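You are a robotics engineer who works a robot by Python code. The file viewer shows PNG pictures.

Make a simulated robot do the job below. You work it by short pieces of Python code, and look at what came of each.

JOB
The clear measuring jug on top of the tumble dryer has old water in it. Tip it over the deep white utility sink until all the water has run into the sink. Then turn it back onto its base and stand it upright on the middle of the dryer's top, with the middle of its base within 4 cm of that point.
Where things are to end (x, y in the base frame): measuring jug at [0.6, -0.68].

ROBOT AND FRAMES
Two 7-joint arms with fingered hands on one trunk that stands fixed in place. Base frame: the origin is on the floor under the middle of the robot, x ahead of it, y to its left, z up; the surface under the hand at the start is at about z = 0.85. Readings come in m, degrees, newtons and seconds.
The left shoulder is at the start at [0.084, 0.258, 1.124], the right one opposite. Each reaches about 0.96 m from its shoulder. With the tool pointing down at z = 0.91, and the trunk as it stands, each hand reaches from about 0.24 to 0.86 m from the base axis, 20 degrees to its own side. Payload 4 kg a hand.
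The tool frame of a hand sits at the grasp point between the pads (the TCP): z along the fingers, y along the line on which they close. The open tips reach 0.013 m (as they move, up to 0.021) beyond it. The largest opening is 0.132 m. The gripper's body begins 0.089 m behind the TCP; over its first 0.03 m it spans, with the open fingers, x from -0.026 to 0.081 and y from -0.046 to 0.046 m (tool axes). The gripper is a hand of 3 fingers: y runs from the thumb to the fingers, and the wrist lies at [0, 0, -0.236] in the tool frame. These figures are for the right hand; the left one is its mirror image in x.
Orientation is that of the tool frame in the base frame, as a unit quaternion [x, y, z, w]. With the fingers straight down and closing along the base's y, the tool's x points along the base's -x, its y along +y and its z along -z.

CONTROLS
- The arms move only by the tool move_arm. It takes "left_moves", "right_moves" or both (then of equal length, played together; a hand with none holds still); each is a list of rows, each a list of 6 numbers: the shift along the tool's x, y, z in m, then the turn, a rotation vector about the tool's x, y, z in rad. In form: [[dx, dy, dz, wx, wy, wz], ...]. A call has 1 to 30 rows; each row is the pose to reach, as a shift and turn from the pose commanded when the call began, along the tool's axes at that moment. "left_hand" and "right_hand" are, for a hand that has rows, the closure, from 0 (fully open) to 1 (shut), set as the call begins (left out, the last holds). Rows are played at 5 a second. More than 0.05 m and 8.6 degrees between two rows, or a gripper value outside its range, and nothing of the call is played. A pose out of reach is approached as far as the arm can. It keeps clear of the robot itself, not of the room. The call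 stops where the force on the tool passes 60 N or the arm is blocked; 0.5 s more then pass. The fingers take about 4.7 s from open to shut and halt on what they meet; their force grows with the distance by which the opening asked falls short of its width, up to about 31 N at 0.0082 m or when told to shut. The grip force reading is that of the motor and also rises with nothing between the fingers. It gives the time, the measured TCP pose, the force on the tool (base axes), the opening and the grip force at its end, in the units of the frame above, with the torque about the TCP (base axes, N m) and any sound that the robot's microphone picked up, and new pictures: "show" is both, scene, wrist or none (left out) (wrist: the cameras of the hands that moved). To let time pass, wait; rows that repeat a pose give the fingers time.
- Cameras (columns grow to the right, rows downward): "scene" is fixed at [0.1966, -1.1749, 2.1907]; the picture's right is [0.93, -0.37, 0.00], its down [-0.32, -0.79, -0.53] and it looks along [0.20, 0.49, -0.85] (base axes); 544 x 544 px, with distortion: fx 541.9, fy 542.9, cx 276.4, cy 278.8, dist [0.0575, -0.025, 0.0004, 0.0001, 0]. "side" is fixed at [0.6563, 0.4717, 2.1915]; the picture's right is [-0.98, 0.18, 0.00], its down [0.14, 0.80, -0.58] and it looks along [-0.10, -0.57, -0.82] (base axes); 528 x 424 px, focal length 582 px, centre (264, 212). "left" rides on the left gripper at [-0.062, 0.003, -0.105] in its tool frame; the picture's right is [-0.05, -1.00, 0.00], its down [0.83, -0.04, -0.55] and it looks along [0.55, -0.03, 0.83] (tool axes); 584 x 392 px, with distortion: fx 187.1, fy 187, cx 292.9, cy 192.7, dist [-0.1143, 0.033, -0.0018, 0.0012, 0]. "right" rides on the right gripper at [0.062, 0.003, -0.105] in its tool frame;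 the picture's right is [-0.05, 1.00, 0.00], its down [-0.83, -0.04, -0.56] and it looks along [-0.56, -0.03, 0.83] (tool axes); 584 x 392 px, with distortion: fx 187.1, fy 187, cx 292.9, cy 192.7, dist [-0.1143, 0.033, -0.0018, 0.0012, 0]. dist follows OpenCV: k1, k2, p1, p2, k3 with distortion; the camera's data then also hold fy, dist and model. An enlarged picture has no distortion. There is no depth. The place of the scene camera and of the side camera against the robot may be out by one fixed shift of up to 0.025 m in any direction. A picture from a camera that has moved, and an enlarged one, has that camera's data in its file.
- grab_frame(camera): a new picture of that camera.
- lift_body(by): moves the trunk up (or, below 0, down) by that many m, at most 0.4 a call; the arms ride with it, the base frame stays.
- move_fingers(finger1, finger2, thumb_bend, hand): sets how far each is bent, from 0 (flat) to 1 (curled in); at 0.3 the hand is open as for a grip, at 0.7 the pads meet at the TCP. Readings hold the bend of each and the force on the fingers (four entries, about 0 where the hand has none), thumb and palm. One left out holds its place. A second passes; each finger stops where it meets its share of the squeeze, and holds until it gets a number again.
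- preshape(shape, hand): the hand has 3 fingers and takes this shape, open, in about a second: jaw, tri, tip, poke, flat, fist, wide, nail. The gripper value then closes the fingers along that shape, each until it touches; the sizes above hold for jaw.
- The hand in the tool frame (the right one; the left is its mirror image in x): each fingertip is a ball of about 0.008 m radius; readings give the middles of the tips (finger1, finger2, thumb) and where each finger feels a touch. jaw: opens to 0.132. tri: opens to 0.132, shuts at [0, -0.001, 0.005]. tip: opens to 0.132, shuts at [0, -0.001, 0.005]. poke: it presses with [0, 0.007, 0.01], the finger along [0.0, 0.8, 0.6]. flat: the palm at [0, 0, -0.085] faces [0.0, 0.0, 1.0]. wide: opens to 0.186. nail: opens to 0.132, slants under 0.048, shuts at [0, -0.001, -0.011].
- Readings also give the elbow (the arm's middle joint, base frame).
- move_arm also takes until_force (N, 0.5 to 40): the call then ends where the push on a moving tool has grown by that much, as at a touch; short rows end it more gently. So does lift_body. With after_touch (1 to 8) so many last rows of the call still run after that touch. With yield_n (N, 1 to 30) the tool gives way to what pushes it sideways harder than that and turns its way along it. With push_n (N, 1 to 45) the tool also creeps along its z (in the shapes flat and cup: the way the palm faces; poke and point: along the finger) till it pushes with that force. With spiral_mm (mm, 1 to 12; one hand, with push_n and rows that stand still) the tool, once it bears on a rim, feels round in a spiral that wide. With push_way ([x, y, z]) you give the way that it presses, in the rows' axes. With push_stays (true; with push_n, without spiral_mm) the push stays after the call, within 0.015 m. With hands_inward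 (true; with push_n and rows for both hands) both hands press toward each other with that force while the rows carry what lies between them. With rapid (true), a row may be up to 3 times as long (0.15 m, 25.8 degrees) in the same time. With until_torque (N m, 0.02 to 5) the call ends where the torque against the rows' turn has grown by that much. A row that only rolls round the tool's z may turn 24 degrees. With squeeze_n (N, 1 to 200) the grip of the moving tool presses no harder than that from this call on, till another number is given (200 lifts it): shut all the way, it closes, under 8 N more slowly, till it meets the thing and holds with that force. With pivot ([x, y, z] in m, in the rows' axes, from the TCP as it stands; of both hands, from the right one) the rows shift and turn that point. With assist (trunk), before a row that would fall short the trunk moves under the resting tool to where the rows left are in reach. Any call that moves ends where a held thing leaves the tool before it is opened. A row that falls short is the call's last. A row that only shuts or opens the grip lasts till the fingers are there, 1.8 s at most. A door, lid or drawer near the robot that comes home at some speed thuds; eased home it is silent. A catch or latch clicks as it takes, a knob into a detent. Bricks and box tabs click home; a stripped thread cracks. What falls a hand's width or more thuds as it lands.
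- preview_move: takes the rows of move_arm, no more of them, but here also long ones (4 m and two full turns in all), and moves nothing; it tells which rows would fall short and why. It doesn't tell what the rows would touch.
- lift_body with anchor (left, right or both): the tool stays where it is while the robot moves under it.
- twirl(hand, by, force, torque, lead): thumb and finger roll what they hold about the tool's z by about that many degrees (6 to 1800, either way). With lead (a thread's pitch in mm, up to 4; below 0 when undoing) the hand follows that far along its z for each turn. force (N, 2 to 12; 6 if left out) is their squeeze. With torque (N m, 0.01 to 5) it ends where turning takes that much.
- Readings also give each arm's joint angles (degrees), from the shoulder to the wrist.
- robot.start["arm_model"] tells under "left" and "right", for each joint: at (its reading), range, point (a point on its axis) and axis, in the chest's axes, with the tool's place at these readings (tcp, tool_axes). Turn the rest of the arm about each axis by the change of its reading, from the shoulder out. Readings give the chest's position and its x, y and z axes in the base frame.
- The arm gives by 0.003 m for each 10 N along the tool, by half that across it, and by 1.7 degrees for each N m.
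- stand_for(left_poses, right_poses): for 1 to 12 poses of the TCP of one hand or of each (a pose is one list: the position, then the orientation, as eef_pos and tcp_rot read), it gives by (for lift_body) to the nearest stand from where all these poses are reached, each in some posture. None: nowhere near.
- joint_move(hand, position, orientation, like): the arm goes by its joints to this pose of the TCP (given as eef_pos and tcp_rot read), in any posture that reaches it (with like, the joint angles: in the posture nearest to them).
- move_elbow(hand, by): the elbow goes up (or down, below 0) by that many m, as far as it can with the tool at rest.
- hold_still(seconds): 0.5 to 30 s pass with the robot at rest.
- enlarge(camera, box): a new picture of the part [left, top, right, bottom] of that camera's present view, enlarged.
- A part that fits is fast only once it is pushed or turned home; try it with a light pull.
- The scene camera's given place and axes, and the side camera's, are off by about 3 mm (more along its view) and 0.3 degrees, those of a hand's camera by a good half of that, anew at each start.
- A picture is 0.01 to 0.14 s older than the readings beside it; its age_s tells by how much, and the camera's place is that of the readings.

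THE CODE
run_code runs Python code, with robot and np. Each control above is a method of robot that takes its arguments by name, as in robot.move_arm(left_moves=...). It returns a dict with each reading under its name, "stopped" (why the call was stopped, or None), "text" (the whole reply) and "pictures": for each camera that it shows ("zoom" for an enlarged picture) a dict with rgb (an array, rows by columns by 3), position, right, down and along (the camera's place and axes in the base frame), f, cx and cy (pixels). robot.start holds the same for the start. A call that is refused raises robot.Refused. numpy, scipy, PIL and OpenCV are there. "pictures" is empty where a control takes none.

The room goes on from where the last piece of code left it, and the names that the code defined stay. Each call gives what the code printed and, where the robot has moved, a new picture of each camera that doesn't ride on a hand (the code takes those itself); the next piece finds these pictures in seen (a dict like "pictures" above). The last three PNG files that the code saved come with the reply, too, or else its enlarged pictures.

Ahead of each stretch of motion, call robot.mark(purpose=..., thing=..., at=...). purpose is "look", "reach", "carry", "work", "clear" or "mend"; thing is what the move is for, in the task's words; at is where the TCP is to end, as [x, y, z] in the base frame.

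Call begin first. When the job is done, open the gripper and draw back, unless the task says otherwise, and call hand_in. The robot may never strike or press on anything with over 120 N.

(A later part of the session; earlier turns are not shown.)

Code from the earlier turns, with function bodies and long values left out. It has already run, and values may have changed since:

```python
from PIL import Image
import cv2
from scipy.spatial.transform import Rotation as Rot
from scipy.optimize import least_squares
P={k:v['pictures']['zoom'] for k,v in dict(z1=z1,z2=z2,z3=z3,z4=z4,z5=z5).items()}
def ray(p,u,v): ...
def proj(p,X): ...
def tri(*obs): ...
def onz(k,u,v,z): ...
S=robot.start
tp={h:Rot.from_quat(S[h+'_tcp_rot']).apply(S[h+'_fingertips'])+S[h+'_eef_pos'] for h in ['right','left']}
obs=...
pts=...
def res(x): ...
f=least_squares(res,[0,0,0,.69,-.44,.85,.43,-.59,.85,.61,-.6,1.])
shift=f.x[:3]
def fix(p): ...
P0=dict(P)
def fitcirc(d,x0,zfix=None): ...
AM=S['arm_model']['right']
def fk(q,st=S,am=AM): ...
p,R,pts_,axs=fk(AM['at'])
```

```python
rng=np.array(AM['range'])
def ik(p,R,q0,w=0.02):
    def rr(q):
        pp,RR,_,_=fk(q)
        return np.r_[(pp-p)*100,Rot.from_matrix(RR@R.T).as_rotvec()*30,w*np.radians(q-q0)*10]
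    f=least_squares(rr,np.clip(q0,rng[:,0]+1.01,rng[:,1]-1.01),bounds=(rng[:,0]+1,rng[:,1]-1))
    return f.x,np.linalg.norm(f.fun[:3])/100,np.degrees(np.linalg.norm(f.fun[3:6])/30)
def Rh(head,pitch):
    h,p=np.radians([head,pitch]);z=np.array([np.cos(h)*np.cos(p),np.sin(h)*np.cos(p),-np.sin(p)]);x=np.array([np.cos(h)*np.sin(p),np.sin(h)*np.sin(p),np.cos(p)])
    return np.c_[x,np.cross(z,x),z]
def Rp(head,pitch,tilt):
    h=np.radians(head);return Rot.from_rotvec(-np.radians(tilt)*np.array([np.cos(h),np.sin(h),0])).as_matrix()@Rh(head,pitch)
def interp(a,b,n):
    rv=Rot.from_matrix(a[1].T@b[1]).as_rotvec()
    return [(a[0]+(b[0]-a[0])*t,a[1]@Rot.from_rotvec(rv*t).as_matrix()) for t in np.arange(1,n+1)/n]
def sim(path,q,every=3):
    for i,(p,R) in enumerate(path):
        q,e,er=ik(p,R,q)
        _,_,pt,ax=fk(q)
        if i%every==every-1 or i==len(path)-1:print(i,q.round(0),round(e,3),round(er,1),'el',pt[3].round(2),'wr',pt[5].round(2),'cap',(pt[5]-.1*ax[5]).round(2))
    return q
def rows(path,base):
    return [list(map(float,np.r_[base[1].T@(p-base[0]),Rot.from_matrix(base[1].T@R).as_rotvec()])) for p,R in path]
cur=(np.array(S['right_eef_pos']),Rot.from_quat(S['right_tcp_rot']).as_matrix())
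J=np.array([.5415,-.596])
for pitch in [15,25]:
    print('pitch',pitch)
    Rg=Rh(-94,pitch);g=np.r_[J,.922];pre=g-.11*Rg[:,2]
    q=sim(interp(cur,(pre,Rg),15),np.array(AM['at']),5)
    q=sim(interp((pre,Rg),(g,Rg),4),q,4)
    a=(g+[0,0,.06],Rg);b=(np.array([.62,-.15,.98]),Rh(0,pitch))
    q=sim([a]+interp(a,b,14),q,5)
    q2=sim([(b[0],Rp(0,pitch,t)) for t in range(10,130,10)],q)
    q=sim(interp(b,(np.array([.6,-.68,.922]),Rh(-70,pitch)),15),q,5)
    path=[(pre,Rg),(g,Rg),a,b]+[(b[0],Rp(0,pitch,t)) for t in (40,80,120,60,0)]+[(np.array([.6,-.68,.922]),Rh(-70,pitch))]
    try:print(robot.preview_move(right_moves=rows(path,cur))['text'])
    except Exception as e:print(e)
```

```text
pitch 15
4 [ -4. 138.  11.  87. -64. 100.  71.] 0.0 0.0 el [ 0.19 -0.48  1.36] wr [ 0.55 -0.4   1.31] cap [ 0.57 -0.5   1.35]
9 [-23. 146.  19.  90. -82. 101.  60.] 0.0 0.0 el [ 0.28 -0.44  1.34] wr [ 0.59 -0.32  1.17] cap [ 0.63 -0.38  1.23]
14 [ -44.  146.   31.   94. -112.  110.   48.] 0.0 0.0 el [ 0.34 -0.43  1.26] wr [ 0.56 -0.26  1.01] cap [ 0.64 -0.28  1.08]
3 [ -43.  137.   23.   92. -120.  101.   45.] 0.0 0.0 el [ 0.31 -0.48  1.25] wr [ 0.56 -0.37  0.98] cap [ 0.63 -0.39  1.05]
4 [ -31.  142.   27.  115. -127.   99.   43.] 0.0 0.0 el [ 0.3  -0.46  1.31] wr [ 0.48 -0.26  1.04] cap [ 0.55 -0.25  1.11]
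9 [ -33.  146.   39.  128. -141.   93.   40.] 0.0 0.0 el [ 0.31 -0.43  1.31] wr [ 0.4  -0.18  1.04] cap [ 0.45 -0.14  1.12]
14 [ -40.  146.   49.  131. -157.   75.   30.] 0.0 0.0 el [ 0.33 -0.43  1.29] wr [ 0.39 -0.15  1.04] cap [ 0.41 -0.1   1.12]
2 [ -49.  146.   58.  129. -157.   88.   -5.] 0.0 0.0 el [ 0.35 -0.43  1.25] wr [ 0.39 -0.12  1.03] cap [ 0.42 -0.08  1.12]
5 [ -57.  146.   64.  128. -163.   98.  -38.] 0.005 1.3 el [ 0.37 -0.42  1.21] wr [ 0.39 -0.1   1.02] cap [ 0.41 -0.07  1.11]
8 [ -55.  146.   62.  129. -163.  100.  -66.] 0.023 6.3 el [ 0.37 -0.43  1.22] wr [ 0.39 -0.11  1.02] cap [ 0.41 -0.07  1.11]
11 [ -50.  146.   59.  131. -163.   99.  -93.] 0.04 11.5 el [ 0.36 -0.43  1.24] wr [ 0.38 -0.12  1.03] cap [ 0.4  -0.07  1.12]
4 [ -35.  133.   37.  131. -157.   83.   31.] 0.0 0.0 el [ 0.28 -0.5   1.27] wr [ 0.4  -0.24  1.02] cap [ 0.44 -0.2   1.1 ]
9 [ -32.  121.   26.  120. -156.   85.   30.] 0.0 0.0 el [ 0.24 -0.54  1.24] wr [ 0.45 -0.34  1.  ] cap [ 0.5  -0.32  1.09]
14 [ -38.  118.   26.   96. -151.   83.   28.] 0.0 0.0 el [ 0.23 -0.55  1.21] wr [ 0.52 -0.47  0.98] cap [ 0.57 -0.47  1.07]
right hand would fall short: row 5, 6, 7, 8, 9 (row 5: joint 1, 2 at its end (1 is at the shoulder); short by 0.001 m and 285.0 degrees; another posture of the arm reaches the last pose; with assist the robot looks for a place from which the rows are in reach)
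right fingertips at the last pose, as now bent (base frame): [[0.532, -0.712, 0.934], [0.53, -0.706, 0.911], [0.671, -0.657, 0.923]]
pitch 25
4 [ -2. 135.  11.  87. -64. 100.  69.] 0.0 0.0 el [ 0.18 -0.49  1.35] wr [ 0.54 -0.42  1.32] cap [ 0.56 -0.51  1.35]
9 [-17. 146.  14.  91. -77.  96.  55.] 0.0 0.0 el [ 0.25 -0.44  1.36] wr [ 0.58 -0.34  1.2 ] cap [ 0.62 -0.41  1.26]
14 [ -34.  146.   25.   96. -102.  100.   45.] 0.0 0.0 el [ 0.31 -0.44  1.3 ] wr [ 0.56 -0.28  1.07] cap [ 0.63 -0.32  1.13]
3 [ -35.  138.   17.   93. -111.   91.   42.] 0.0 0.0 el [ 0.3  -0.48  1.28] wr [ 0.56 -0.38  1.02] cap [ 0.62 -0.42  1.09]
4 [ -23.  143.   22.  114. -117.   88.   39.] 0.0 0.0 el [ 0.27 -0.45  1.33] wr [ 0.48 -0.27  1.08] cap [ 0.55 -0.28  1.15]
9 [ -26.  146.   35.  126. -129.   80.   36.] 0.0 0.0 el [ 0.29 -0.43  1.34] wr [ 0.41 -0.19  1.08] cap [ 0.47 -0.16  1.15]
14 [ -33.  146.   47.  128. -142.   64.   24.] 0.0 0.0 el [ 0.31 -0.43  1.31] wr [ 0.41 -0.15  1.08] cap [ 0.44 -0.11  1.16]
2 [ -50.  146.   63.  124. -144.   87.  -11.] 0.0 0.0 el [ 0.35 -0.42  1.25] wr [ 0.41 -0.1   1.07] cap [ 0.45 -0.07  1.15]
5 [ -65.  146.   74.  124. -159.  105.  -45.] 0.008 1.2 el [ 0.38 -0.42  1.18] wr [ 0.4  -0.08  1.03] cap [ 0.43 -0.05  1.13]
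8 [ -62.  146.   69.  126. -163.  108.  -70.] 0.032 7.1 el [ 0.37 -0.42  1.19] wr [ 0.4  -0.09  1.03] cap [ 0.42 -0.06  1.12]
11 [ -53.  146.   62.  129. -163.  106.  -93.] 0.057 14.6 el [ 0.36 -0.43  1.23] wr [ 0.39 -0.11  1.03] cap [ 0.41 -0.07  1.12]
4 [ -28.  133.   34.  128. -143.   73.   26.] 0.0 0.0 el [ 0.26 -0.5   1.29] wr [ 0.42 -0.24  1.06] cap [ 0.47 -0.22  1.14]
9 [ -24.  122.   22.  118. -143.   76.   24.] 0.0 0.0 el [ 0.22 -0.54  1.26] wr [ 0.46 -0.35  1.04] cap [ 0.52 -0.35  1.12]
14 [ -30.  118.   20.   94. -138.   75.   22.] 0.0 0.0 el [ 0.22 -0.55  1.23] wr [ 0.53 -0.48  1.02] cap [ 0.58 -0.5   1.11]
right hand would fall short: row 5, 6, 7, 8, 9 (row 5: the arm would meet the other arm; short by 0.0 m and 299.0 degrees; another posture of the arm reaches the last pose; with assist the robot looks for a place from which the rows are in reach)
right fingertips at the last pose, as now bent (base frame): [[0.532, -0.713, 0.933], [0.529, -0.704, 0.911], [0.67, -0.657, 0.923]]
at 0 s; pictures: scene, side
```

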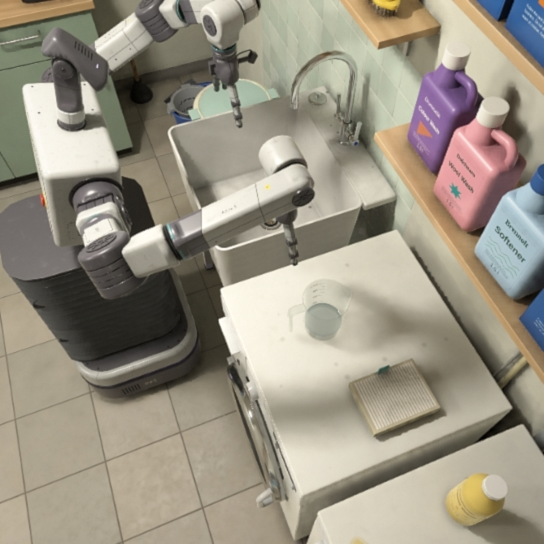

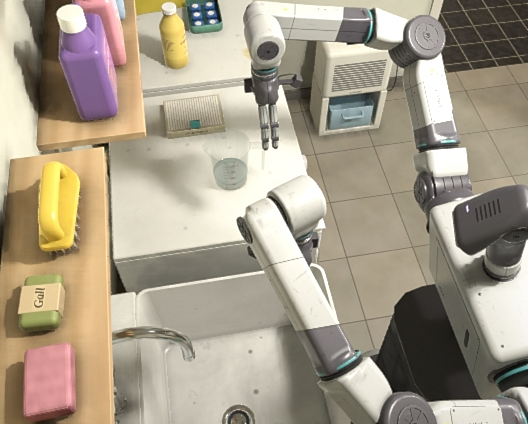

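```python
for pitch in [15,22]:
  Rg=Rh(-94,pitch);g=np.r_[J,.922];pre=g-.10*Rg[:,2]
  q=np.array(AM['at'])
  for p_,R_ in interp(cur,(pre,Rg),15)+interp((pre,Rg),(g,Rg),4):q,_,_=ik(p_,R_,q)
  qg=q
  for h0,h1 in [(10,25),(20,40),(30,55),(45,70)]:
    print('pitch',pitch,h0,h1)
    a=(g+[0,0,.06],Rg);b=(np.array([.60,-.15,.99]),Rh(h0,pitch))
    q=sim([a]+interp(a,b,14),qg,15)
    pour=[(b[0],Rp(h0+(h1-h0)*min(1,t/90),pitch,t)) for t in range(10,130,10)]
    q2=sim(pour,q,4)
    path=[(pre,Rg),(g,Rg),a,b]+pour[1::2]
    try:print(robot.preview_move(right_moves=rows(path,cur))['text'].split('\n')[0])
    except Exception as e:print(e)
```

```text
pitch 15 10 25
14 [ -28.  146.   39.  138. -163.   64.   36.] 0.001 0.2 el [ 0.29 -0.43  1.33] wr [ 0.38 -0.19  1.05] cap [ 0.39 -0.13  1.13]
3 [ -33.  146.   43.  137. -163.   72.   -6.] 0.004 1.2 el [ 0.31 -0.43  1.31] wr [ 0.37 -0.17  1.04] cap [ 0.38 -0.11  1.12]
7 [ -33.  146.   45.  138. -163.   77.  -46.] 0.023 7.6 el [ 0.31 -0.43  1.31] wr [ 0.36 -0.16  1.05] cap [ 0.37 -0.11  1.13]
11 [ -32.  146.   47.  140. -163.   79.  -85.] 0.047 15.4 el [ 0.31 -0.43  1.32] wr [ 0.36 -0.16  1.06] cap [ 0.36 -0.1   1.14]
right hand would fall short: row 4, 5 (row 4: joint 2, 6 at its end (1 is at the shoulder); short by 0.353 m and 209.0 degrees; another posture of the arm reaches the last pose; with assist the robot looks for a place from which the rows are in reach)
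pitch 15 20 40
14 [ -65.  112.   76.  137. -163.   48.   -7.] 0.001 0.4 el [ 0.24 -0.56  1.15] wr [ 0.39 -0.23  1.05] cap [ 0.41 -0.23  1.15]
3 [ -65.  112.   77.  137. -163.   49.  -48.] 0.01 3.1 el [ 0.24 -0.56  1.15] wr [ 0.39 -0.23  1.06] cap [ 0.41 -0.23  1.15]
7 [ -65.  106.   78.  137. -163.   39.  -90.] 0.028 9.2 el [ 0.21 -0.58  1.14] wr [ 0.39 -0.25  1.06] cap [ 0.42 -0.26  1.16]
11 [ -65.  101.   78.  135. -163.   26. -132.] 0.048 15.8 el [ 0.18 -0.59  1.14] wr [ 0.4  -0.29  1.07] cap [ 0.42 -0.3   1.16]
right hand would fall short: row 4, 5 (row 4: joint 2, 6 at its end (1 is at the shoulder); short by 0.362 m and 206.0 degrees; another posture of the arm reaches the last pose; with assist the robot looks for a place from which the rows are in reach)
pitch 15 30 55
14 [ -63.  107.   73.  133. -159.   31.  -15.] 0.0 0.0 el [ 0.21 -0.57  1.15] wr [ 0.4  -0.26  1.05] cap [ 0.44 -0.27  1.14]
3 [ -65.  105.   74.  134. -163.   28.  -54.] 0.004 1.3 el [ 0.2  -0.58  1.14] wr [ 0.4  -0.27  1.05] cap [ 0.43 -0.28  1.14]
7 [ -65.  102.   74.  130. -163.   12.  -97.] 0.019 6.4 el [ 0.18 -0.59  1.14] wr [ 0.42 -0.31  1.04] cap [ 0.45 -0.32  1.14]
11 [ -65.  102.   64.  116. -132.  -18. -171.] 0.031 9.7 el [ 0.18 -0.59  1.13] wr [ 0.45 -0.35  1.  ] cap [ 0.51 -0.41  1.06]
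right hand would fall short: row 4, 5 (row 4: joint 2, 6 at its end (1 is at the shoulder); short by 0.368 m and 202.0 degrees; another posture of the arm reaches the last pose; with assist the robot looks for a place from which the rows are in reach)
pitch 15 45 70
14 [ -40.  109.   45.  123. -141.    3.  -33.] 0.0 0.0 el [ 0.2  -0.57  1.19] wr [ 0.44 -0.31  1.05] cap [ 0.49 -0.33  1.13]
3 [ -48.  106.   55.  126. -163.    3.  -55.] 0.0 0.0 el [ 0.2  -0.58  1.17] wr [ 0.44 -0.32  1.04] cap [ 0.47 -0.32  1.13]
7 [ -65.  105.   65.  116. -139.  -16. -126.] 0.0 0.0 el [ 0.2  -0.58  1.14] wr [ 0.46 -0.34  1.  ] cap [ 0.51 -0.38  1.07]
11 [ -65.  109.   59.  109. -133.  -33. -171.] 0.006 1.9 el [ 0.22 -0.57  1.14] wr [ 0.48 -0.35  0.97] cap [ 0.54 -0.4   1.03]
right hand would fall short: row 4, 5, 6, 7, 8, 9 (row 4: joint 2, 6 at its end (1 is at the shoulder); short by 0.371 m and 191.0 degrees; another posture of the arm reaches the last pose; with assist the robot looks for a place from which the rows are in reach)
pitch 22 10 25
14 [ -24.  146.   38.  135. -152.   55.   31.] 0.0 0.0 el [ 0.28 -0.43  1.35] wr [ 0.38 -0.19  1.08] cap [ 0.41 -0.13  1.16]
3 [ -33.  146.   46.  135. -154.   72.  -11.] 0.0 0.0 el [ 0.31 -0.43  1.31] wr [ 0.37 -0.16  1.06] cap [ 0.4  -0.11  1.14]
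7 [ -40.  146.   49.  137. -163.   84.  -48.] 0.014 4.7 el [ 0.33 -0.43  1.29] wr [ 0.36 -0.15  1.04] cap [ 0.38 -0.09  1.12]
11 [ -36.  146.   50.  139. -163.   87.  -85.] 0.049 15.8 el [ 0.32 -0.43  1.3 ] wr [ 0.35 -0.15  1.05] cap [ 0.36 -0.09  1.14]
right hand would fall short: row 4, 5 (row 4: joint 1, 7 at its end (1 is at the shoulder); short by 0.024 m and 15.0 degrees; another posture of the arm reaches the last pose; with assist the robot looks for a place from which the rows are in reach)
pitch 22 20 40
14 [ -19.  143.   32.  136. -163.   43.   32.] 0.0 0.0 el [ 0.26 -0.45  1.35] wr [ 0.39 -0.22  1.08] cap [ 0.41 -0.16  1.16]
3 [ -42.  125.   53.  137. -163.   57.  -31.] 0.0 0.1 el [ 0.27 -0.52  1.23] wr [ 0.38 -0.21  1.06] cap [ 0.4  -0.18  1.15]
7 [ -65.  112.   79.  138. -163.   53.  -86.] 0.028 9.2 el [ 0.24 -0.56  1.15] wr [ 0.38 -0.22  1.07] cap [ 0.4  -0.22  1.17]
11 [ -65.  104.   81.  138. -163.   37. -129.] 0.059 19.3 el [ 0.19 -0.58  1.14] wr [ 0.39 -0.26  1.08] cap [ 0.41 -0.27  1.18]
right hand would fall short: row 4, 5 (row 4: joint 1, 7 at its end (1 is at the shoulder); short by 0.014 m and 8.0 degrees; another posture of the arm reaches the last pose; with assist the robot looks for a place from which the rows are in reach)
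pitch 22 30 55
14 [ -22.  127.   33.  134. -163.   29.   14.] 0.0 0.0 el [ 0.23 -0.52  1.29] wr [ 0.41 -0.26  1.08] cap [ 0.43 -0.22  1.17]
3 [ -44.  114.   54.  135. -163.   37.  -44.] 0.0 0.0 el [ 0.23 -0.56  1.2 ] wr [ 0.4  -0.25  1.06] cap [ 0.42 -0.24  1.15]
7 [ -65.  103.   76.  134. -163.   25.  -94.] 0.021 7.0 el [ 0.19 -0.58  1.14] wr [ 0.4  -0.28  1.05] cap [ 0.43 -0.29  1.15]
11 [ -65.   98.   76.  130. -163.    7. -135.] 0.048 16.6 el [ 0.16 -0.59  1.13] wr [ 0.42 -0.33  1.05] cap [ 0.44 -0.34  1.15]
right hand would fall short: row 4 (row 4: joint 2, 6 at its end (1 is at the shoulder); short by 0.337 m and 184.0 degrees; another posture of the arm reaches the last pose; with assist the robot looks for a place from which the rows are in reach)
pitch 22 45 70
14 [ -21.  122.   30.  127. -163.    5.    2.] 0.0 0.0 el [ 0.22 -0.54  1.27] wr [ 0.45 -0.3   1.08] cap [ 0.47 -0.28  1.17]
3 [ -33.  113.   41.  129. -163.   12.  -48.] 0.0 0.0 el [ 0.21 -0.56  1.21] wr [ 0.43 -0.3   1.06] cap [ 0.46 -0.29  1.15]
7 [ -65.  102.   71.  125. -163.    1.  -99.] 0.011 3.6 el [ 0.18 -0.58  1.14] wr [ 0.44 -0.33  1.03] cap [ 0.47 -0.34  1.12]
11 [ -65.  106.   60.  110. -131.  -31. -171.] 0.021 6.4 el [ 0.21 -0.58  1.13] wr [ 0.47 -0.36  0.98] cap [ 0.53 -0.41  1.03]
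right hand would fall short: row 4, 7, 8, 9, 10 (row 4: joint 2, 6 at its end (1 is at the shoulder); short by 0.346 m and 177.0 degrees; another posture of the arm reaches the last pose; with assist the robot looks for a place from which the rows are in reach)
at 0 s; pictures: scene, side
```

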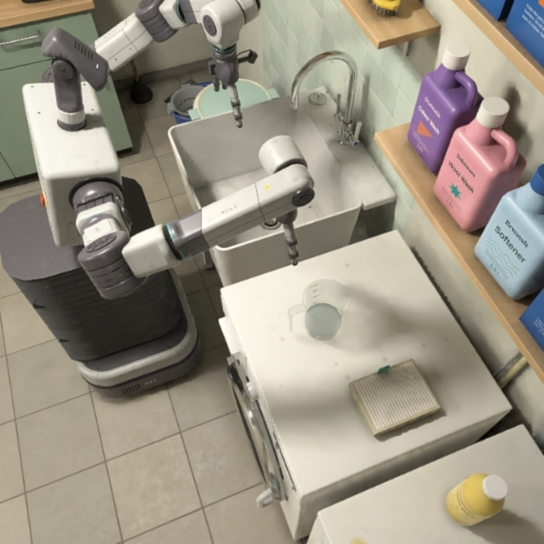

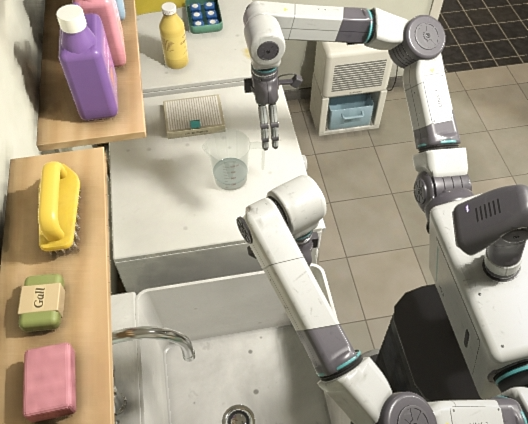

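```python
def margin_ik(p,R,q0):
    def rr(q):
        pp,RR,_,_=fk(q)
        m=np.minimum(q-rng[:,0],rng[:,1]-q)
        return np.r_[(pp-p)*300,Rot.from_matrix(RR@R.T).as_rotvec()*100,0.3*np.exp(-m/8)]
    f=least_squares(rr,q0,max_nfev=60);q=f.x
    return q,np.minimum(q-rng[:,0],rng[:,1]-q).min(),np.linalg.norm(f.fun[:6])
def Rr(head,psi,rho): return Rh(head,psi)@Rot.from_rotvec([0,0,-np.radians(rho)]).as_matrix()
for x,y,z in [(.62,-.16,1.0),(.69,-.17,1.0)]:
  for psi in [5,15]:
    for h in [-20,0,20,40,60]:
        q,m,e=margin_ik(np.array([x,y,z]),Rr(h,psi,115),np.array([-45,125,55,125,-150,50,-90.]))
        q2,m2,e2=margin_ik(np.array([x,y,z]),Rr(h,psi,115+180),np.array([-45,125,55,125,30,-50,-90.]))
        print(x,psi,h,q.round(0),round(m,1),round(e,2),'|',q2.round(0),round(m2,1),round(e2,2))
```

```text
0.62 5 -20 [ -60.  149.   67.  125. -163.  107.  -92.] -2.0 0.02 | [ -63.  147.   49.  129.    6. -108.  -78.] 0.2 0.01
0.62 5 0 [ -39.  148.   45.  134. -168.   83.  -78.] -4.1 0.03 | [-53. 135.  35. 134. -13. -83. -77.] 10.3 0.0
0.62 5 20 [ -75.  110.   82.  137. -181.   47. -114.] -17.2 1.35 | [-42. 124.  24. 130. -36. -54. -68.] 14.1 0.0
0.62 5 40 [ -78.  103.   85.  128. -176.   11. -121.] -12.3 1.35 | [-36. 117.  24. 118. -79. -28. -31.] 26.5 0.0
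0.62 5 60 [ -42.  116.   39.  108. -140.  -29. -151.] 21.1 0.0 | [  34.   59.  -31.  107.  -44.   31. -102.] 36.9 0.0
0.62 15 -20 [ -60.  145.   73.  124. -153.  101.  -97.] 2.0 0.01 | [ -59.  144.   53.  132.   18. -102.  -80.] 2.8 0.0
0.62 15 0 [ -43.  137.   55.  133. -157.   75.  -95.] 6.6 0.0 | [-50. 132.  40. 137.   0. -76. -84.] 7.2 0.0
0.62 15 20 [ -57.  113.   69.  134. -162.   45. -120.] 1.8 0.01 | [-33. 126.  20. 133. -21. -45. -74.] 11.0 0.0
0.62 15 40 [ -45.  109.   53.  122. -142.    9. -146.] 21.2 0.0 | [-32. 115.  26. 119. -73. -12. -35.] 25.3 0.0
0.62 15 60 [ -27.  126.   26.  109. -140.  -27. -143.] 21.3 0.0 | [ -48.  109.   39.  121.   30.   16. -153.] 18.0 0.0
0.69 5 -20 [ -59.  149.   65.  114. -164.   96.  -94.] -2.3 0.02 | [-63. 147.  50. 118.   6. -97. -80.] 0.1 0.01
0.69 5 0 [ -41.  149.   43.  122. -170.   73.  -79.] -5.7 0.05 | [-54. 137.  38. 122. -11. -73. -76.] 10.4 0.0
0.69 5 20 [ -77.  116.   84.  124. -180.   39. -114.] -16.2 1.12 | [-46. 128.  29. 117. -37. -46. -62.] 19.1 0.0
0.69 5 40 [ -79.  111.   86.  113. -171.    4. -126.] -12.7 0.89 | [-43. 124.  32. 104. -88. -27. -15.] 22.6 0.0
0.69 5 60 [ -47.  127.   40.   92. -136.  -37. -149.] 19.4 0.0 | [ -62.  117.   50.  108.   48.   28. -169.] 2.8 0.01
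0.69 15 -20 [ -60.  146.   72.  113. -155.   91. -101.] 1.5 0.01 | [-60. 145.  54. 121.  18. -92. -84.] 2.2 0.01
0.69 15 0 [ -47.  137.   56.  121. -158.   66.  -99.] 5.5 0.0 | [-51. 134.  41. 125.   2. -67. -84.] 12.8 0.0
0.69 15 20 [ -58.  119.   68.  121. -161.   37. -121.] 3.2 0.01 | [-43. 126.  32. 120. -20. -37. -77.] 21.3 0.0
0.69 15 40 [ -46.  119.   51.  108. -138.    1. -146.] 20.3 0.0 | [-76. 112.  73. 108. -45.  -1. -75.] -10.4 0.63
0.69 15 60 [ -37.  131.   34.   95. -145.  -32. -136.] 15.7 0.0 | [ -50.  120.   39.  107.   38.   23. -155.] 16.5 0.0
at 0 s; pictures: none, as the robot has not moved
```

```python
def rows(path,base):
    out=[];prev=np.zeros(3)
    for p,R in path:
        rv=Rot.from_matrix(base[1].T@R).as_rotvec();n=np.linalg.norm(rv)
        if n>1e-6:
            alt=rv-2*np.pi*rv/n
            if np.linalg.norm(alt-prev)<np.linalg.norm(rv-prev):rv=alt
        prev=rv;out.append(list(map(float,np.r_[base[1].T@(p-base[0]),rv])))
    return out
for pitch in [12,18]:
  Rg=Rh(-94,pitch);g=np.r_[J,.922];pre=g-.09*Rg[:,2]
  for h0,h1,psi in [(0,0,15),(10,10,15),(30,30,12),(45,55,5),(60,60,5),(60,70,0),(70,70,5)]:
    a=(g+[0,0,.06],Rg);b=(np.array([.62,-.15,.99]),Rh(h0,pitch))
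    pour=[(b[0],Rr(h0+(h1-h0)*min(1,t/80),pitch+(psi-pitch)*min(1,t/80),t)) for t in range(15,130,15)]
    path=interp(cur,(pre,Rg),6)+[(g,Rg),a]+interp(a,b,12)+pour
    try:print(pitch,h0,h1,psi,robot.preview_move(right_moves=rows(path,cur))['text'].split('\n')[0])
    except Exception as e:print(e)
```

```text
12 0 0 15 every row is in reach
12 10 10 15 right hand would fall short: row 20, 21, 22, 23, 24 (row 20: joint 2, 5 at its end (1 is at the shoulder); short by 0.025 m and 8.0 degrees; another posture of the arm reaches the last pose; with assist the robot looks for a place from which the rows are in reach)
12 30 30 12 right hand would fall short: row 17, 18, 19, 20, 21, 22, 23, 24, 25, 26, 27, 28 (row 17: joint 2, 5 at its end (1 is at the shoulder); short by 0.017 m and 5.0 degrees; another posture of the arm reaches the last pose; with assist the robot looks for a place from which the rows are in reach)
12 45 55 5 right hand would fall short: row 16, 17, 18, 19, 20, 21, 22, 23, 24, 25, 26, 27, 28 (row 16: joint 2, 5 at its end (1 is at the shoulder); short by 0.032 m and 12.0 degrees; another posture of the arm reaches the last pose; with assist the robot looks for a place from which the rows are in reach)
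12 60 60 5 right hand would fall short: row 15, 16, 17, 18, 19, 20, 21, 22, 23, 24, 25, 26, 27, 28 (row 15: joint 2, 5 at its end (1 is at the shoulder); short by 0.034 m and 14.0 degrees; another posture of the arm reaches the last pose; with assist the robot looks for a place from which the rows are in reach)
12 60 70 0 right hand would fall short: row 15, 16, 17, 18, 19, 20, 21, 22, 23, 24, 25, 26, 27, 28 (row 15: joint 2, 5 at its end (1 is at the shoulder); short by 0.034 m and 14.0 degrees; another posture of the arm reaches the last pose; with assist the robot looks for a place from which the rows are in reach)
12 70 70 5 right hand would fall short: row 14, 15, 16, 17, 18, 19, 20, 21, 22, 23, 24, 25, 26, 27, 28 (row 14: joint 2, 5 at its end (1 is at the shoulder); short by 0.016 m and 6.0 degrees; another posture of the arm reaches the last pose; with assist the robot looks for a place from which the rows are in reach)
18 0 0 15 every row is in reach
18 10 10 15 every row is in reach
18 30 30 12 right hand would fall short: row 26, 27, 28 (row 26: joint 1, 5 at its end (1 is at the shoulder); short by 0.002 m and 26.0 degrees; another posture of the arm reaches the last pose; with assist the robot looks for a place from which the rows are in reach)
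18 45 55 5 every row is in reach
18 60 60 5 every row is in reach
18 60 70 0 every row is in reach
18 70 70 5 every row is in reach
at 0 s; pictures: scene, side
```

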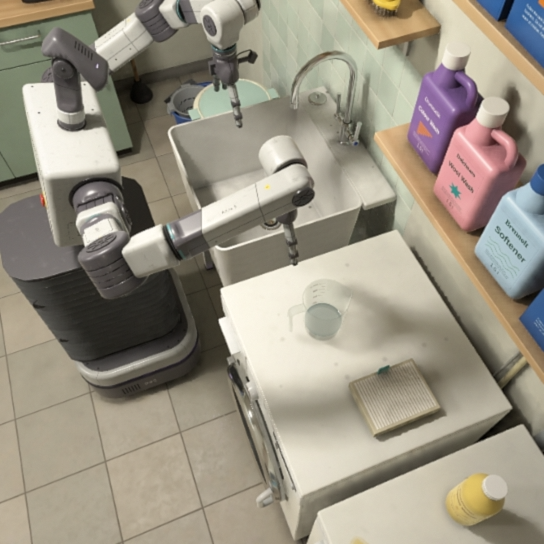

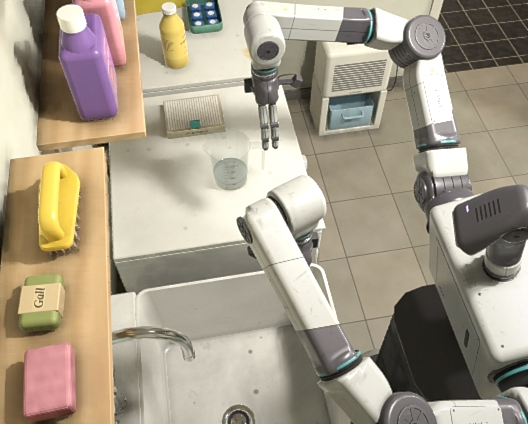

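```python
pitch=18;HG=-93.7
Rg=Rh(HG,pitch);g=np.r_[J,.922];pre=g-.08*Rg[:,2]
def ease(t,a=.25):
    t=np.clip(t,0,1);v=1/(1-a)
    return np.where(t<a,v*t*t/(2*a),np.where(t>1-a,1-v*(1-t)**2/(2*a),v*(t-a/2)))*1.0
def bez(ps,t):
    ps=[np.array(p,float) for p in ps]
    while len(ps)>1: ps=[a*(1-t)+b*t for a,b in zip(ps,ps[1:])]
    return ps[0]
def steps(path,base):
    l=[base]+path
    return max(np.linalg.norm(a[0]-b[0]) for a,b in zip(l,l[1:])),max(np.degrees(Rot.from_matrix(a[1].T@b[1]).magnitude()) for a,b in zip(l,l[1:]))
n=19;rv=Rot.from_matrix(cur[1].T@Rg).as_rotvec()
path=[(bez([cur[0],[.53,-.48,1.03],pre-.03*Rg[:,2],pre],s),cur[1]@Rot.from_rotvec(rv*s).as_matrix()) for s in ease(np.arange(1,n+1)/n)]
def jugdist(X):
    d=np.hypot(*(X[:2]-J))-.06;dz=X[2]-.994
    return np.hypot(max(d,0),max(dz,0))
hp=np.array(S['right_fingertips']+[[.081,0,-.089],[0,0,-.085],[0,.06,-.04],[0,-.06,-.04]])
cl=min(jugdist(p+R@h) for p,R in path for h in hp)
pv=robot.preview_move(right_moves=rows(path,cur))['text'];print(steps(path,cur),cl,pv)
def rep(o):
    print(o['stopped'],{k:o[k] for k in o if k.startswith('right') or k in('time','chest position')})
    print([l for l in o['text'].split('\n') if not l.startswith(('left','right','chest','trunk','time'))])
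def go(path,**kw):
    global cur,last
    last=robot.move_arm(right_moves=rows(path,cur),**kw);cur=path[-1];rep(last);return last
def save(p,name,s=2):
    Image.fromarray(p['rgb']).resize((p['rgb'].shape[1]*s,p['rgb'].shape[0]*s),Image.LANCZOS).save(name+'.png')
if cl>.025 and pv.startswith('every'):
    robot.mark(purpose='reach',thing='measuring jug',at=list(map(float,g)))
    o=go(path,right_hand=0,show='wrist')
    P['w1']=o['pictures']['right'];save(P['w1'],'w1')
    P['a1']=fix(robot.enlarge(camera='scene',box=[250,210,390,350])['pictures']['zoom']);save(P['a1'],'a1')
    P['a2']=fix(robot.enlarge(camera='side',box=[160,115,310,255])['pictures']['zoom']);save(P['a2'],'a2')
```

```text
(np.float64(0.026799455837388658), np.float64(7.550339667802256)) 0.018229775494265393 every row is in reach
right fingertips at the last pose, as now bent (base frame): [[0.471, -0.522, 0.958], [0.471, -0.515, 0.935], [0.62, -0.527, 0.948]]
at 0 s; pictures: scene, side
```

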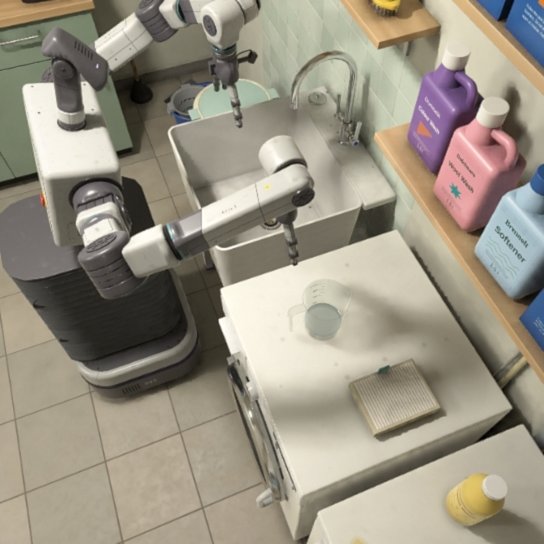

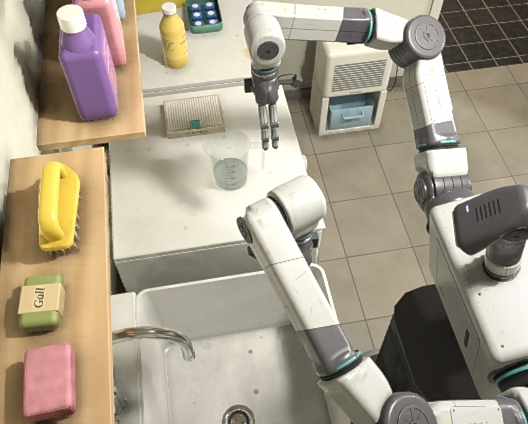

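```python
n=21
ts=np.arange(1,n+1)/n
path=[(bez([cur[0],[.52,-.475,1.07],pre-.035*Rg[:,2],pre],float(ease(t))),cur[1]@Rot.from_rotvec(rv*float(ease(t/.85))).as_matrix()) for t in ts]
cl=min(jugdist(p+R@h) for p,R in path for h in hp)
pv=robot.preview_move(right_moves=rows(path,cur))['text'];print(steps(path,cur),cl,pv)
if cl>.03 and pv.startswith('every'):
    robot.mark(purpose='reach',thing='measuring jug',at=list(map(float,g)))
    o=go(path,right_hand=0,show='wrist')
    P['w1']=o['pictures']['right'];save(P['w1'],'w1')
    P['a1']=fix(robot.enlarge(camera='scene',box=[250,210,390,350])['pictures']['zoom']);save(P['a1'],'a1')
    P['a2']=fix(robot.enlarge(camera='side',box=[160,115,310,255])['pictures']['zoom']);save(P['a2'],'a2')
```

```text
(np.float64(0.021745343117143778), np.float64(8.036776116988404)) 0.0368779458717399 every row is in reach
right fingertips at the last pose, as now bent (base frame): [[0.471, -0.522, 0.958], [0.471, -0.515, 0.935], [0.62, -0.527, 0.948]]
None {'time': 5.4, 'right_eef_pos': [0.5444, -0.5185, 0.9482], 'right_tcp_rot': [-0.554, 0.591, -0.402, -0.428], 'right_force': [0.3, -0.1, 0.2], 'right_wrist_torque': [0.01, -0.01, -0.01], 'right_width': 0.132, 'right_grip_force': 0.1, 'right_shape': 'jaw', 'right_bend': [0.3, 0.3, 0.3], 'right_finger forces': [0.0, 0.0, 0.0, 0.0, 0.0, 0.1], 'right_fingertips': [[0.0127, 0.0743, 0.0048], [-0.0112, 0.0748, 0.0046], [0.0005, -0.0747, 0.0044]], 'right_joint angles': [-39.3, 143.2, 26.8, 96.4, -111.5, 105.1, 47.3], 'right_elbow': [0.3243, -0.4485, 1.2737], "right joints allow a turn about the tool's z of": [130.0, -220.0], 'chest position': [0.0501, -0.0007, 1.1334]}
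[]
at 5 s; pictures: scene, side, w1.png, a1.png, a2.png
```

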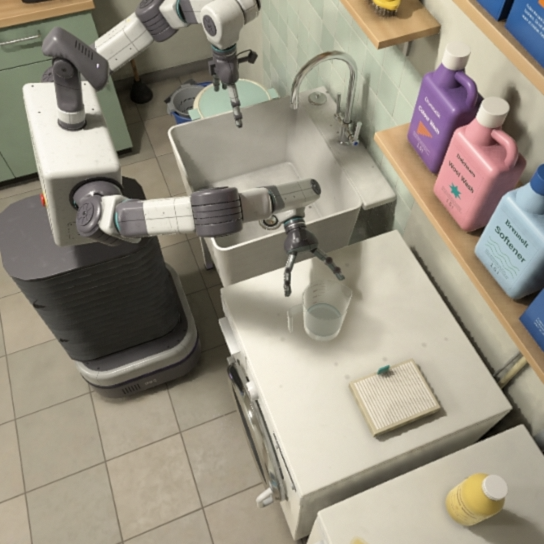

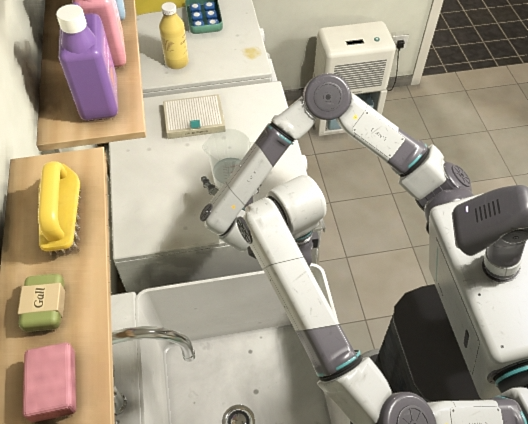

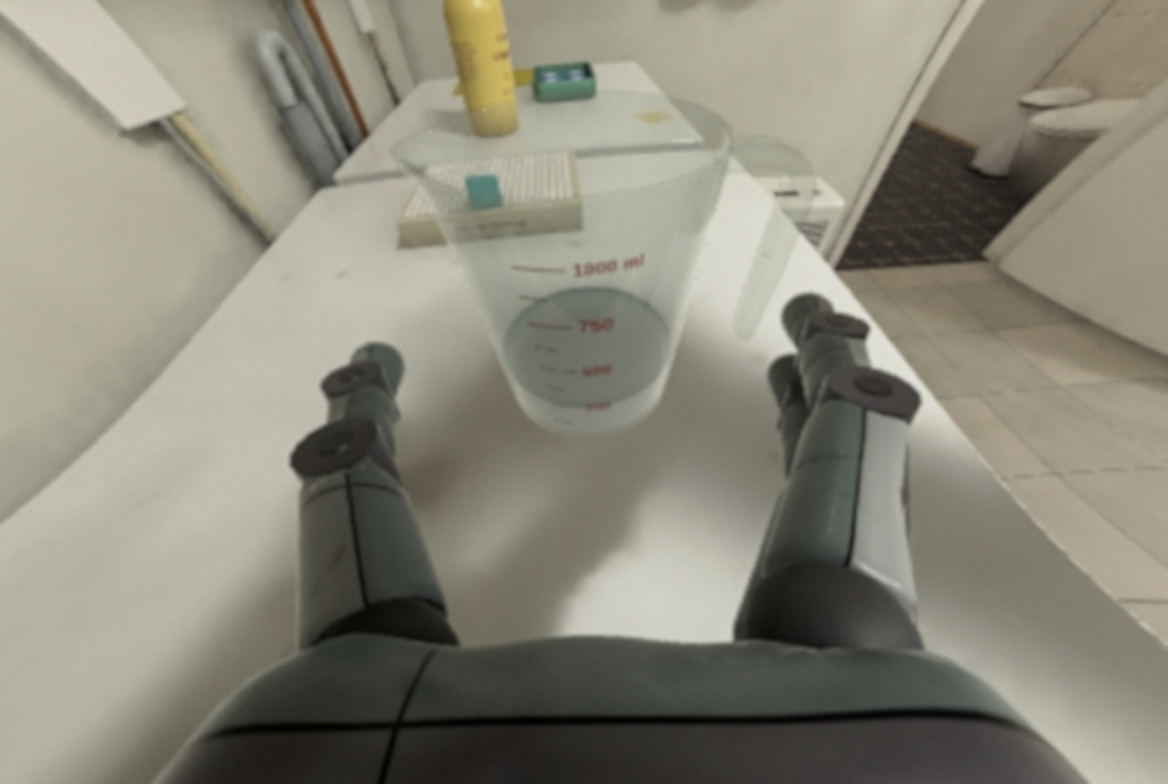

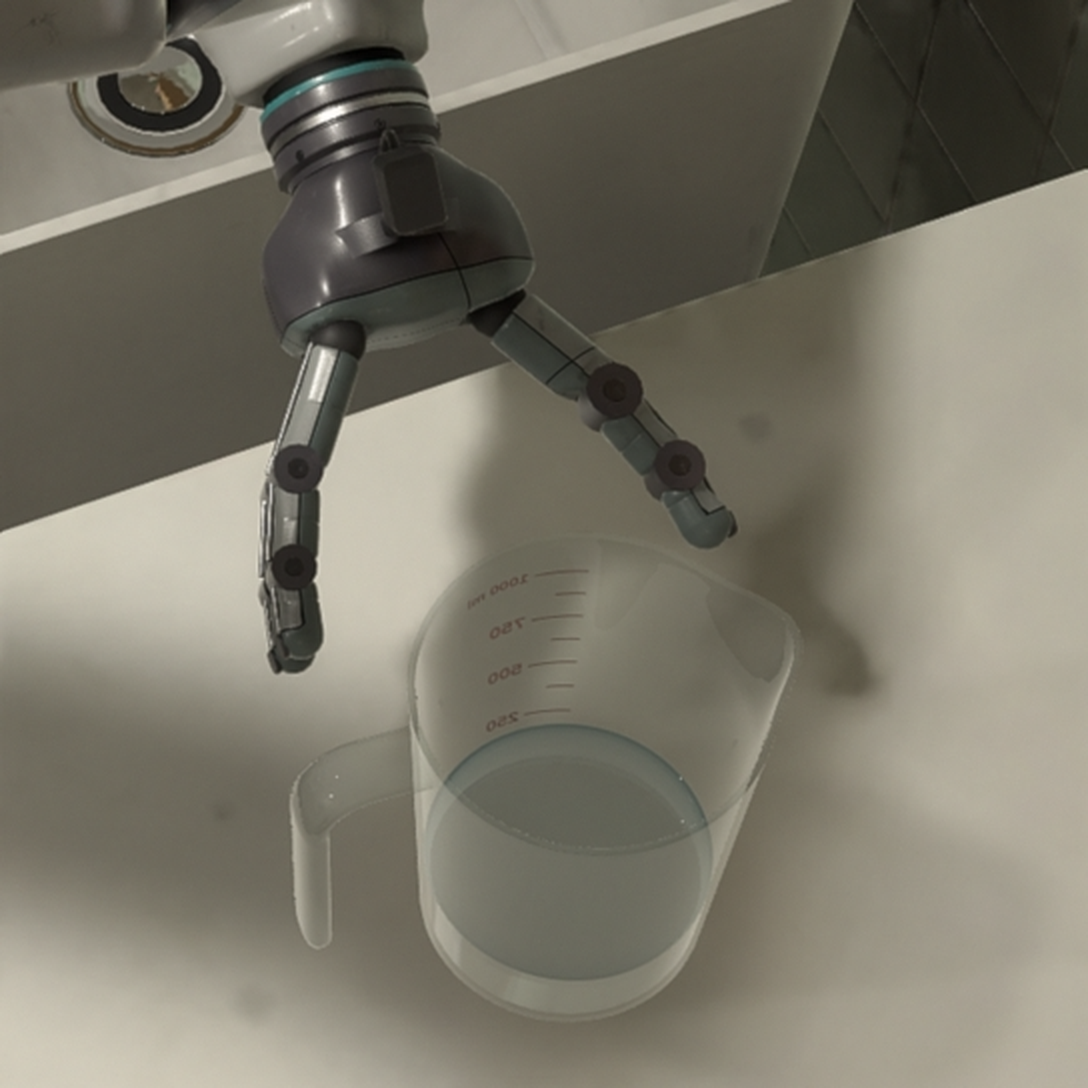

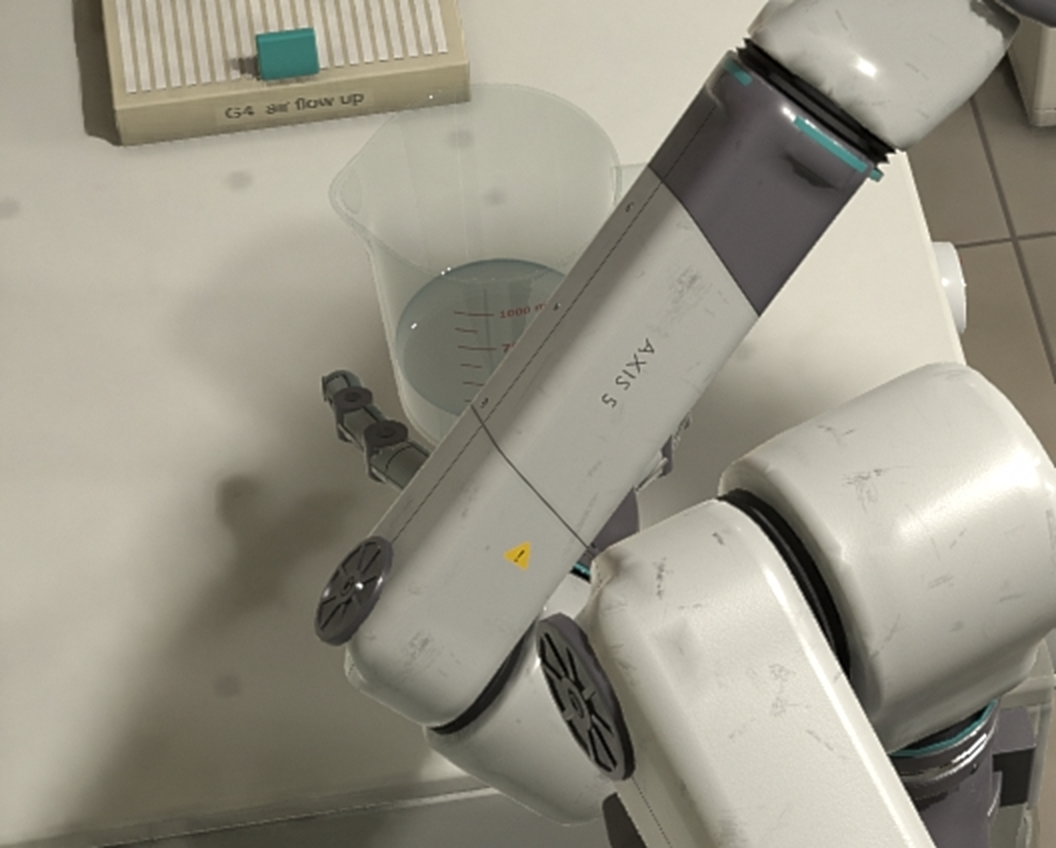

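```python
P['w2']=robot.enlarge(camera='right',box=[170,30,450,230])['pictures']['zoom']
im=cv2.resize(P['w2']['rgb'],None,fx=2,fy=2,interpolation=cv2.INTER_CUBIC).copy()
def circ(c,r,z):
    a=np.linspace(0,2*np.pi,48);return np.c_[c[0]+r*np.cos(a),c[1]+r*np.sin(a),a*0+z]
def dots(im,p,X,col,s=2):
    for u,v in proj(p,X): cv2.circle(im,(int(u*s+.5),int(v*s+.5)),2,col,-1)
dots(im,P['w2'],circ(J,.0596,.9936),(255,0,0));dots(im,P['w2'],circ(J,.0499,.8806),(0,0,255));dots(im,P['w2'],circ(J,.0517,.8536),(0,160,0))
hd=np.array([np.cos(np.radians(176.3)),np.sin(np.radians(176.3))])
dots(im,P['w2'],np.array([np.r_[J+hd*.083,z] for z in np.arange(.87,.98,.01)]),(255,0,255))
Image.fromarray(im).save('ov.png')
```

```text
at 5 s; pictures: ov.png
```

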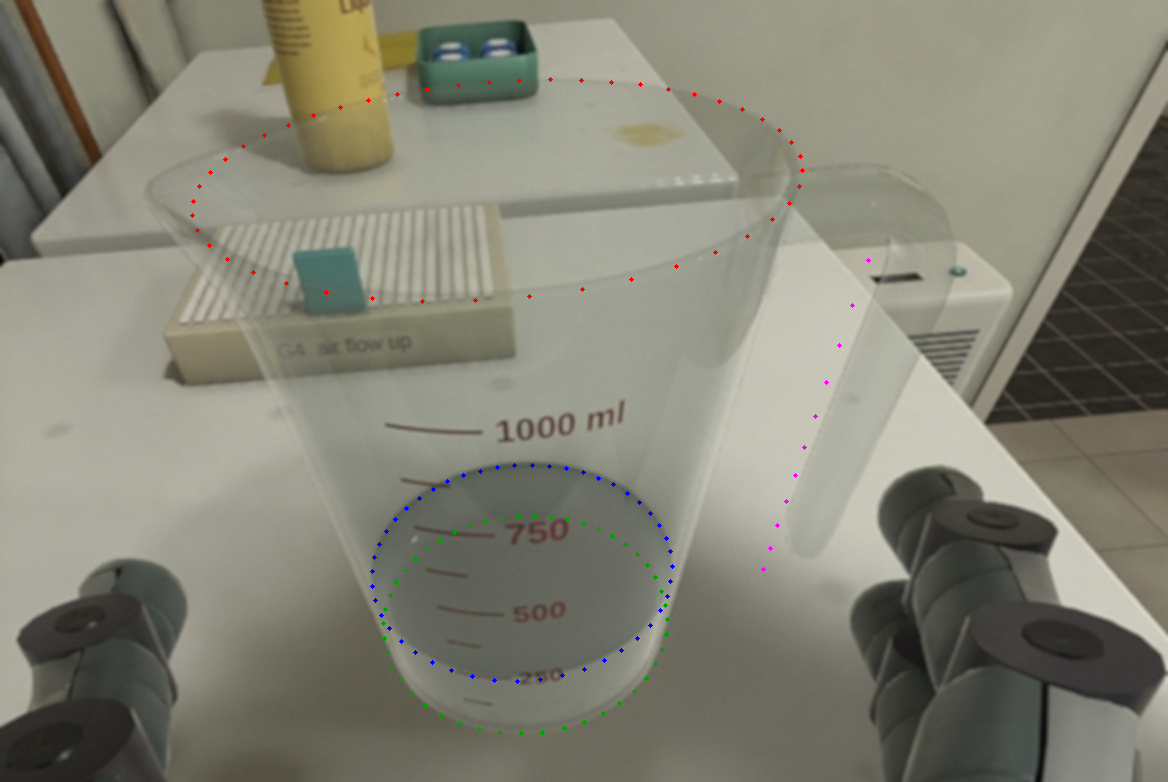

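```python
Rm=Rot.from_quat(last['right_tcp_rot']).as_matrix();pm=np.array(last['right_eef_pos'])
for nm,a,b in [('th1',(614,391),(335,447)),('th2',(680,466),(349,377)),('f1',(297,468),(874,387)),('f2',(293,567),(838,322)),('thtip',(706,520),(378,367))]:
    X,e=tri(('a1',a[0]/2,a[1]/2),('w1',b[0]/2,b[1]/2));print(nm,(Rm.T@(X-pm)).round(4),e)
def ontool(k,u,v,x):
    o,d=ray(P[k],u,v);o=Rm.T@(o-pm);d=Rm.T@d;return (o+d*(x-o[0])/d[0]).round(4)
print(ontool('a1',495/2,305/2,0),ontool('a1',338/2,335/2,.012),ontool('a1',642/2,391/2,.011),ontool('a1',614/2,391/2,.011),ontool('a1',705/2,466/2,.011),ontool('a1',680/2,466/2,.011))
print(pm-cur[0],np.degrees(Rot.from_matrix(Rm@cur[1].T).as_rotvec()))
```

```text
th1 [ 0.0075 -0.0585 -0.0468] [0.0007, 0.0007]
th2 [ 0.0072 -0.0724 -0.0153] [0.0005, 0.0005]
f1 [ 0.0196  0.0578 -0.0484] [0.0001, 0.0001]
f2 [ 0.0185  0.0693 -0.016 ] [0.0, 0.0]
thtip [-0.0007 -0.0763  0.0044] [0.0013, 0.0013]
[ 0.     -0.0308 -0.0899] [ 0.012   0.0282 -0.0913] [ 0.011  -0.0676 -0.0437] [ 0.011  -0.0582 -0.0464] [ 0.011  -0.0801 -0.0123] [ 0.011  -0.0717 -0.0147]
[-0.00200991  0.00157407  0.00147864] [ 0.1219829  -0.06176465  0.03738997]
at 5 s; pictures: none, as the robot has not moved
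```

```python
gc=g+np.array([.0015,-.004,-.001])
robot.mark(purpose='reach',thing='measuring jug',at=list(map(float,gc)))
n=8;p0=cur[0]
o=go([(p0+(gc-p0)*s,Rg) for s in ease(np.arange(1,n+1)/n,.3)],right_hand=0.05)
if o['stopped'] is None and np.linalg.norm(o['right_force'])<2 and max(o['right_finger forces'])<.6:
    o=go([cur]*7,right_hand=1,squeeze_n=24,show='wrist')
    save(o['pictures']['right'],'w1')
P['a1']=fix(robot.enlarge(camera='scene',box=[255,225,385,355])['pictures']['zoom']);save(P['a1'],'a1')
```

```text
None {'time': 7.4, 'right_eef_pos': [0.5407, -0.5982, 0.9231], 'right_tcp_rot': [-0.554, 0.59, -0.402, -0.429], 'right_force': [0.5, 0.2, 0.8], 'right_wrist_torque': [-0.02, 0.0, 0.01], 'right_width': 0.125, 'right_grip_force': 0.1, 'right_shape': 'jaw', 'right_bend': [0.32, 0.32, 0.32], 'right_finger forces': [0.0, 0.0, 0.0, 0.0, 0.1, 0.1], 'right_fingertips': [[0.0119, 0.071, 0.0051], [-0.0117, 0.0707, 0.0049], [0.0005, -0.0719, 0.0032]], 'right_joint angles': [-38.6, 137.0, 20.6, 93.9, -118.0, 98.1, 44.4], 'right_elbow': [0.3036, -0.4793, 1.2606], "right joints allow a turn about the tool's z of": [140.0, -220.0], 'chest position': [0.0507, -0.0021, 1.1315]}
[]
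None {'time': 10.0, 'right_eef_pos': [0.5406, -0.5984, 0.9227], 'right_tcp_rot': [-0.555, 0.59, -0.402, -0.428], 'right_force': [0.5, -0.5, -0.9], 'right_mean force': [0.4, -0.34, 0.0], 'right_wrist_torque': [-0.02, 0.06, -0.02], 'right_width': 0.1082, 'right_grip_force': 23.9, 'right_shape': 'jaw', 'right_bend': [0.38, 0.39, 0.36], 'right_finger forces': [13.7, 12.5, 0.0, 0.1, 26.7, 0.0], 'right_fingertips': [[0.0123, 0.0592, 0.0051], [-0.012, 0.0603, 0.0057], [-0.0007, -0.0665, 0.0036]], 'right_touch': [[0.0115, 0.0557, -0.0014], [-0.0127, 0.0548, 0.0017], [0.0001, -0.0597, -0.0044]], 'right_joint angles': [-38.6, 137.0, 20.6, 93.9, -118.0, 98.1, 44.3], 'right_elbow': [0.3036, -0.4793, 1.2606], "right joints allow a turn about the tool's z of": [140.0, -220.0], 'chest position': [0.0508, -0.0022, 1.1315]}
[]
at 10 s; pictures: scene, side, w1.png, a1.png
```

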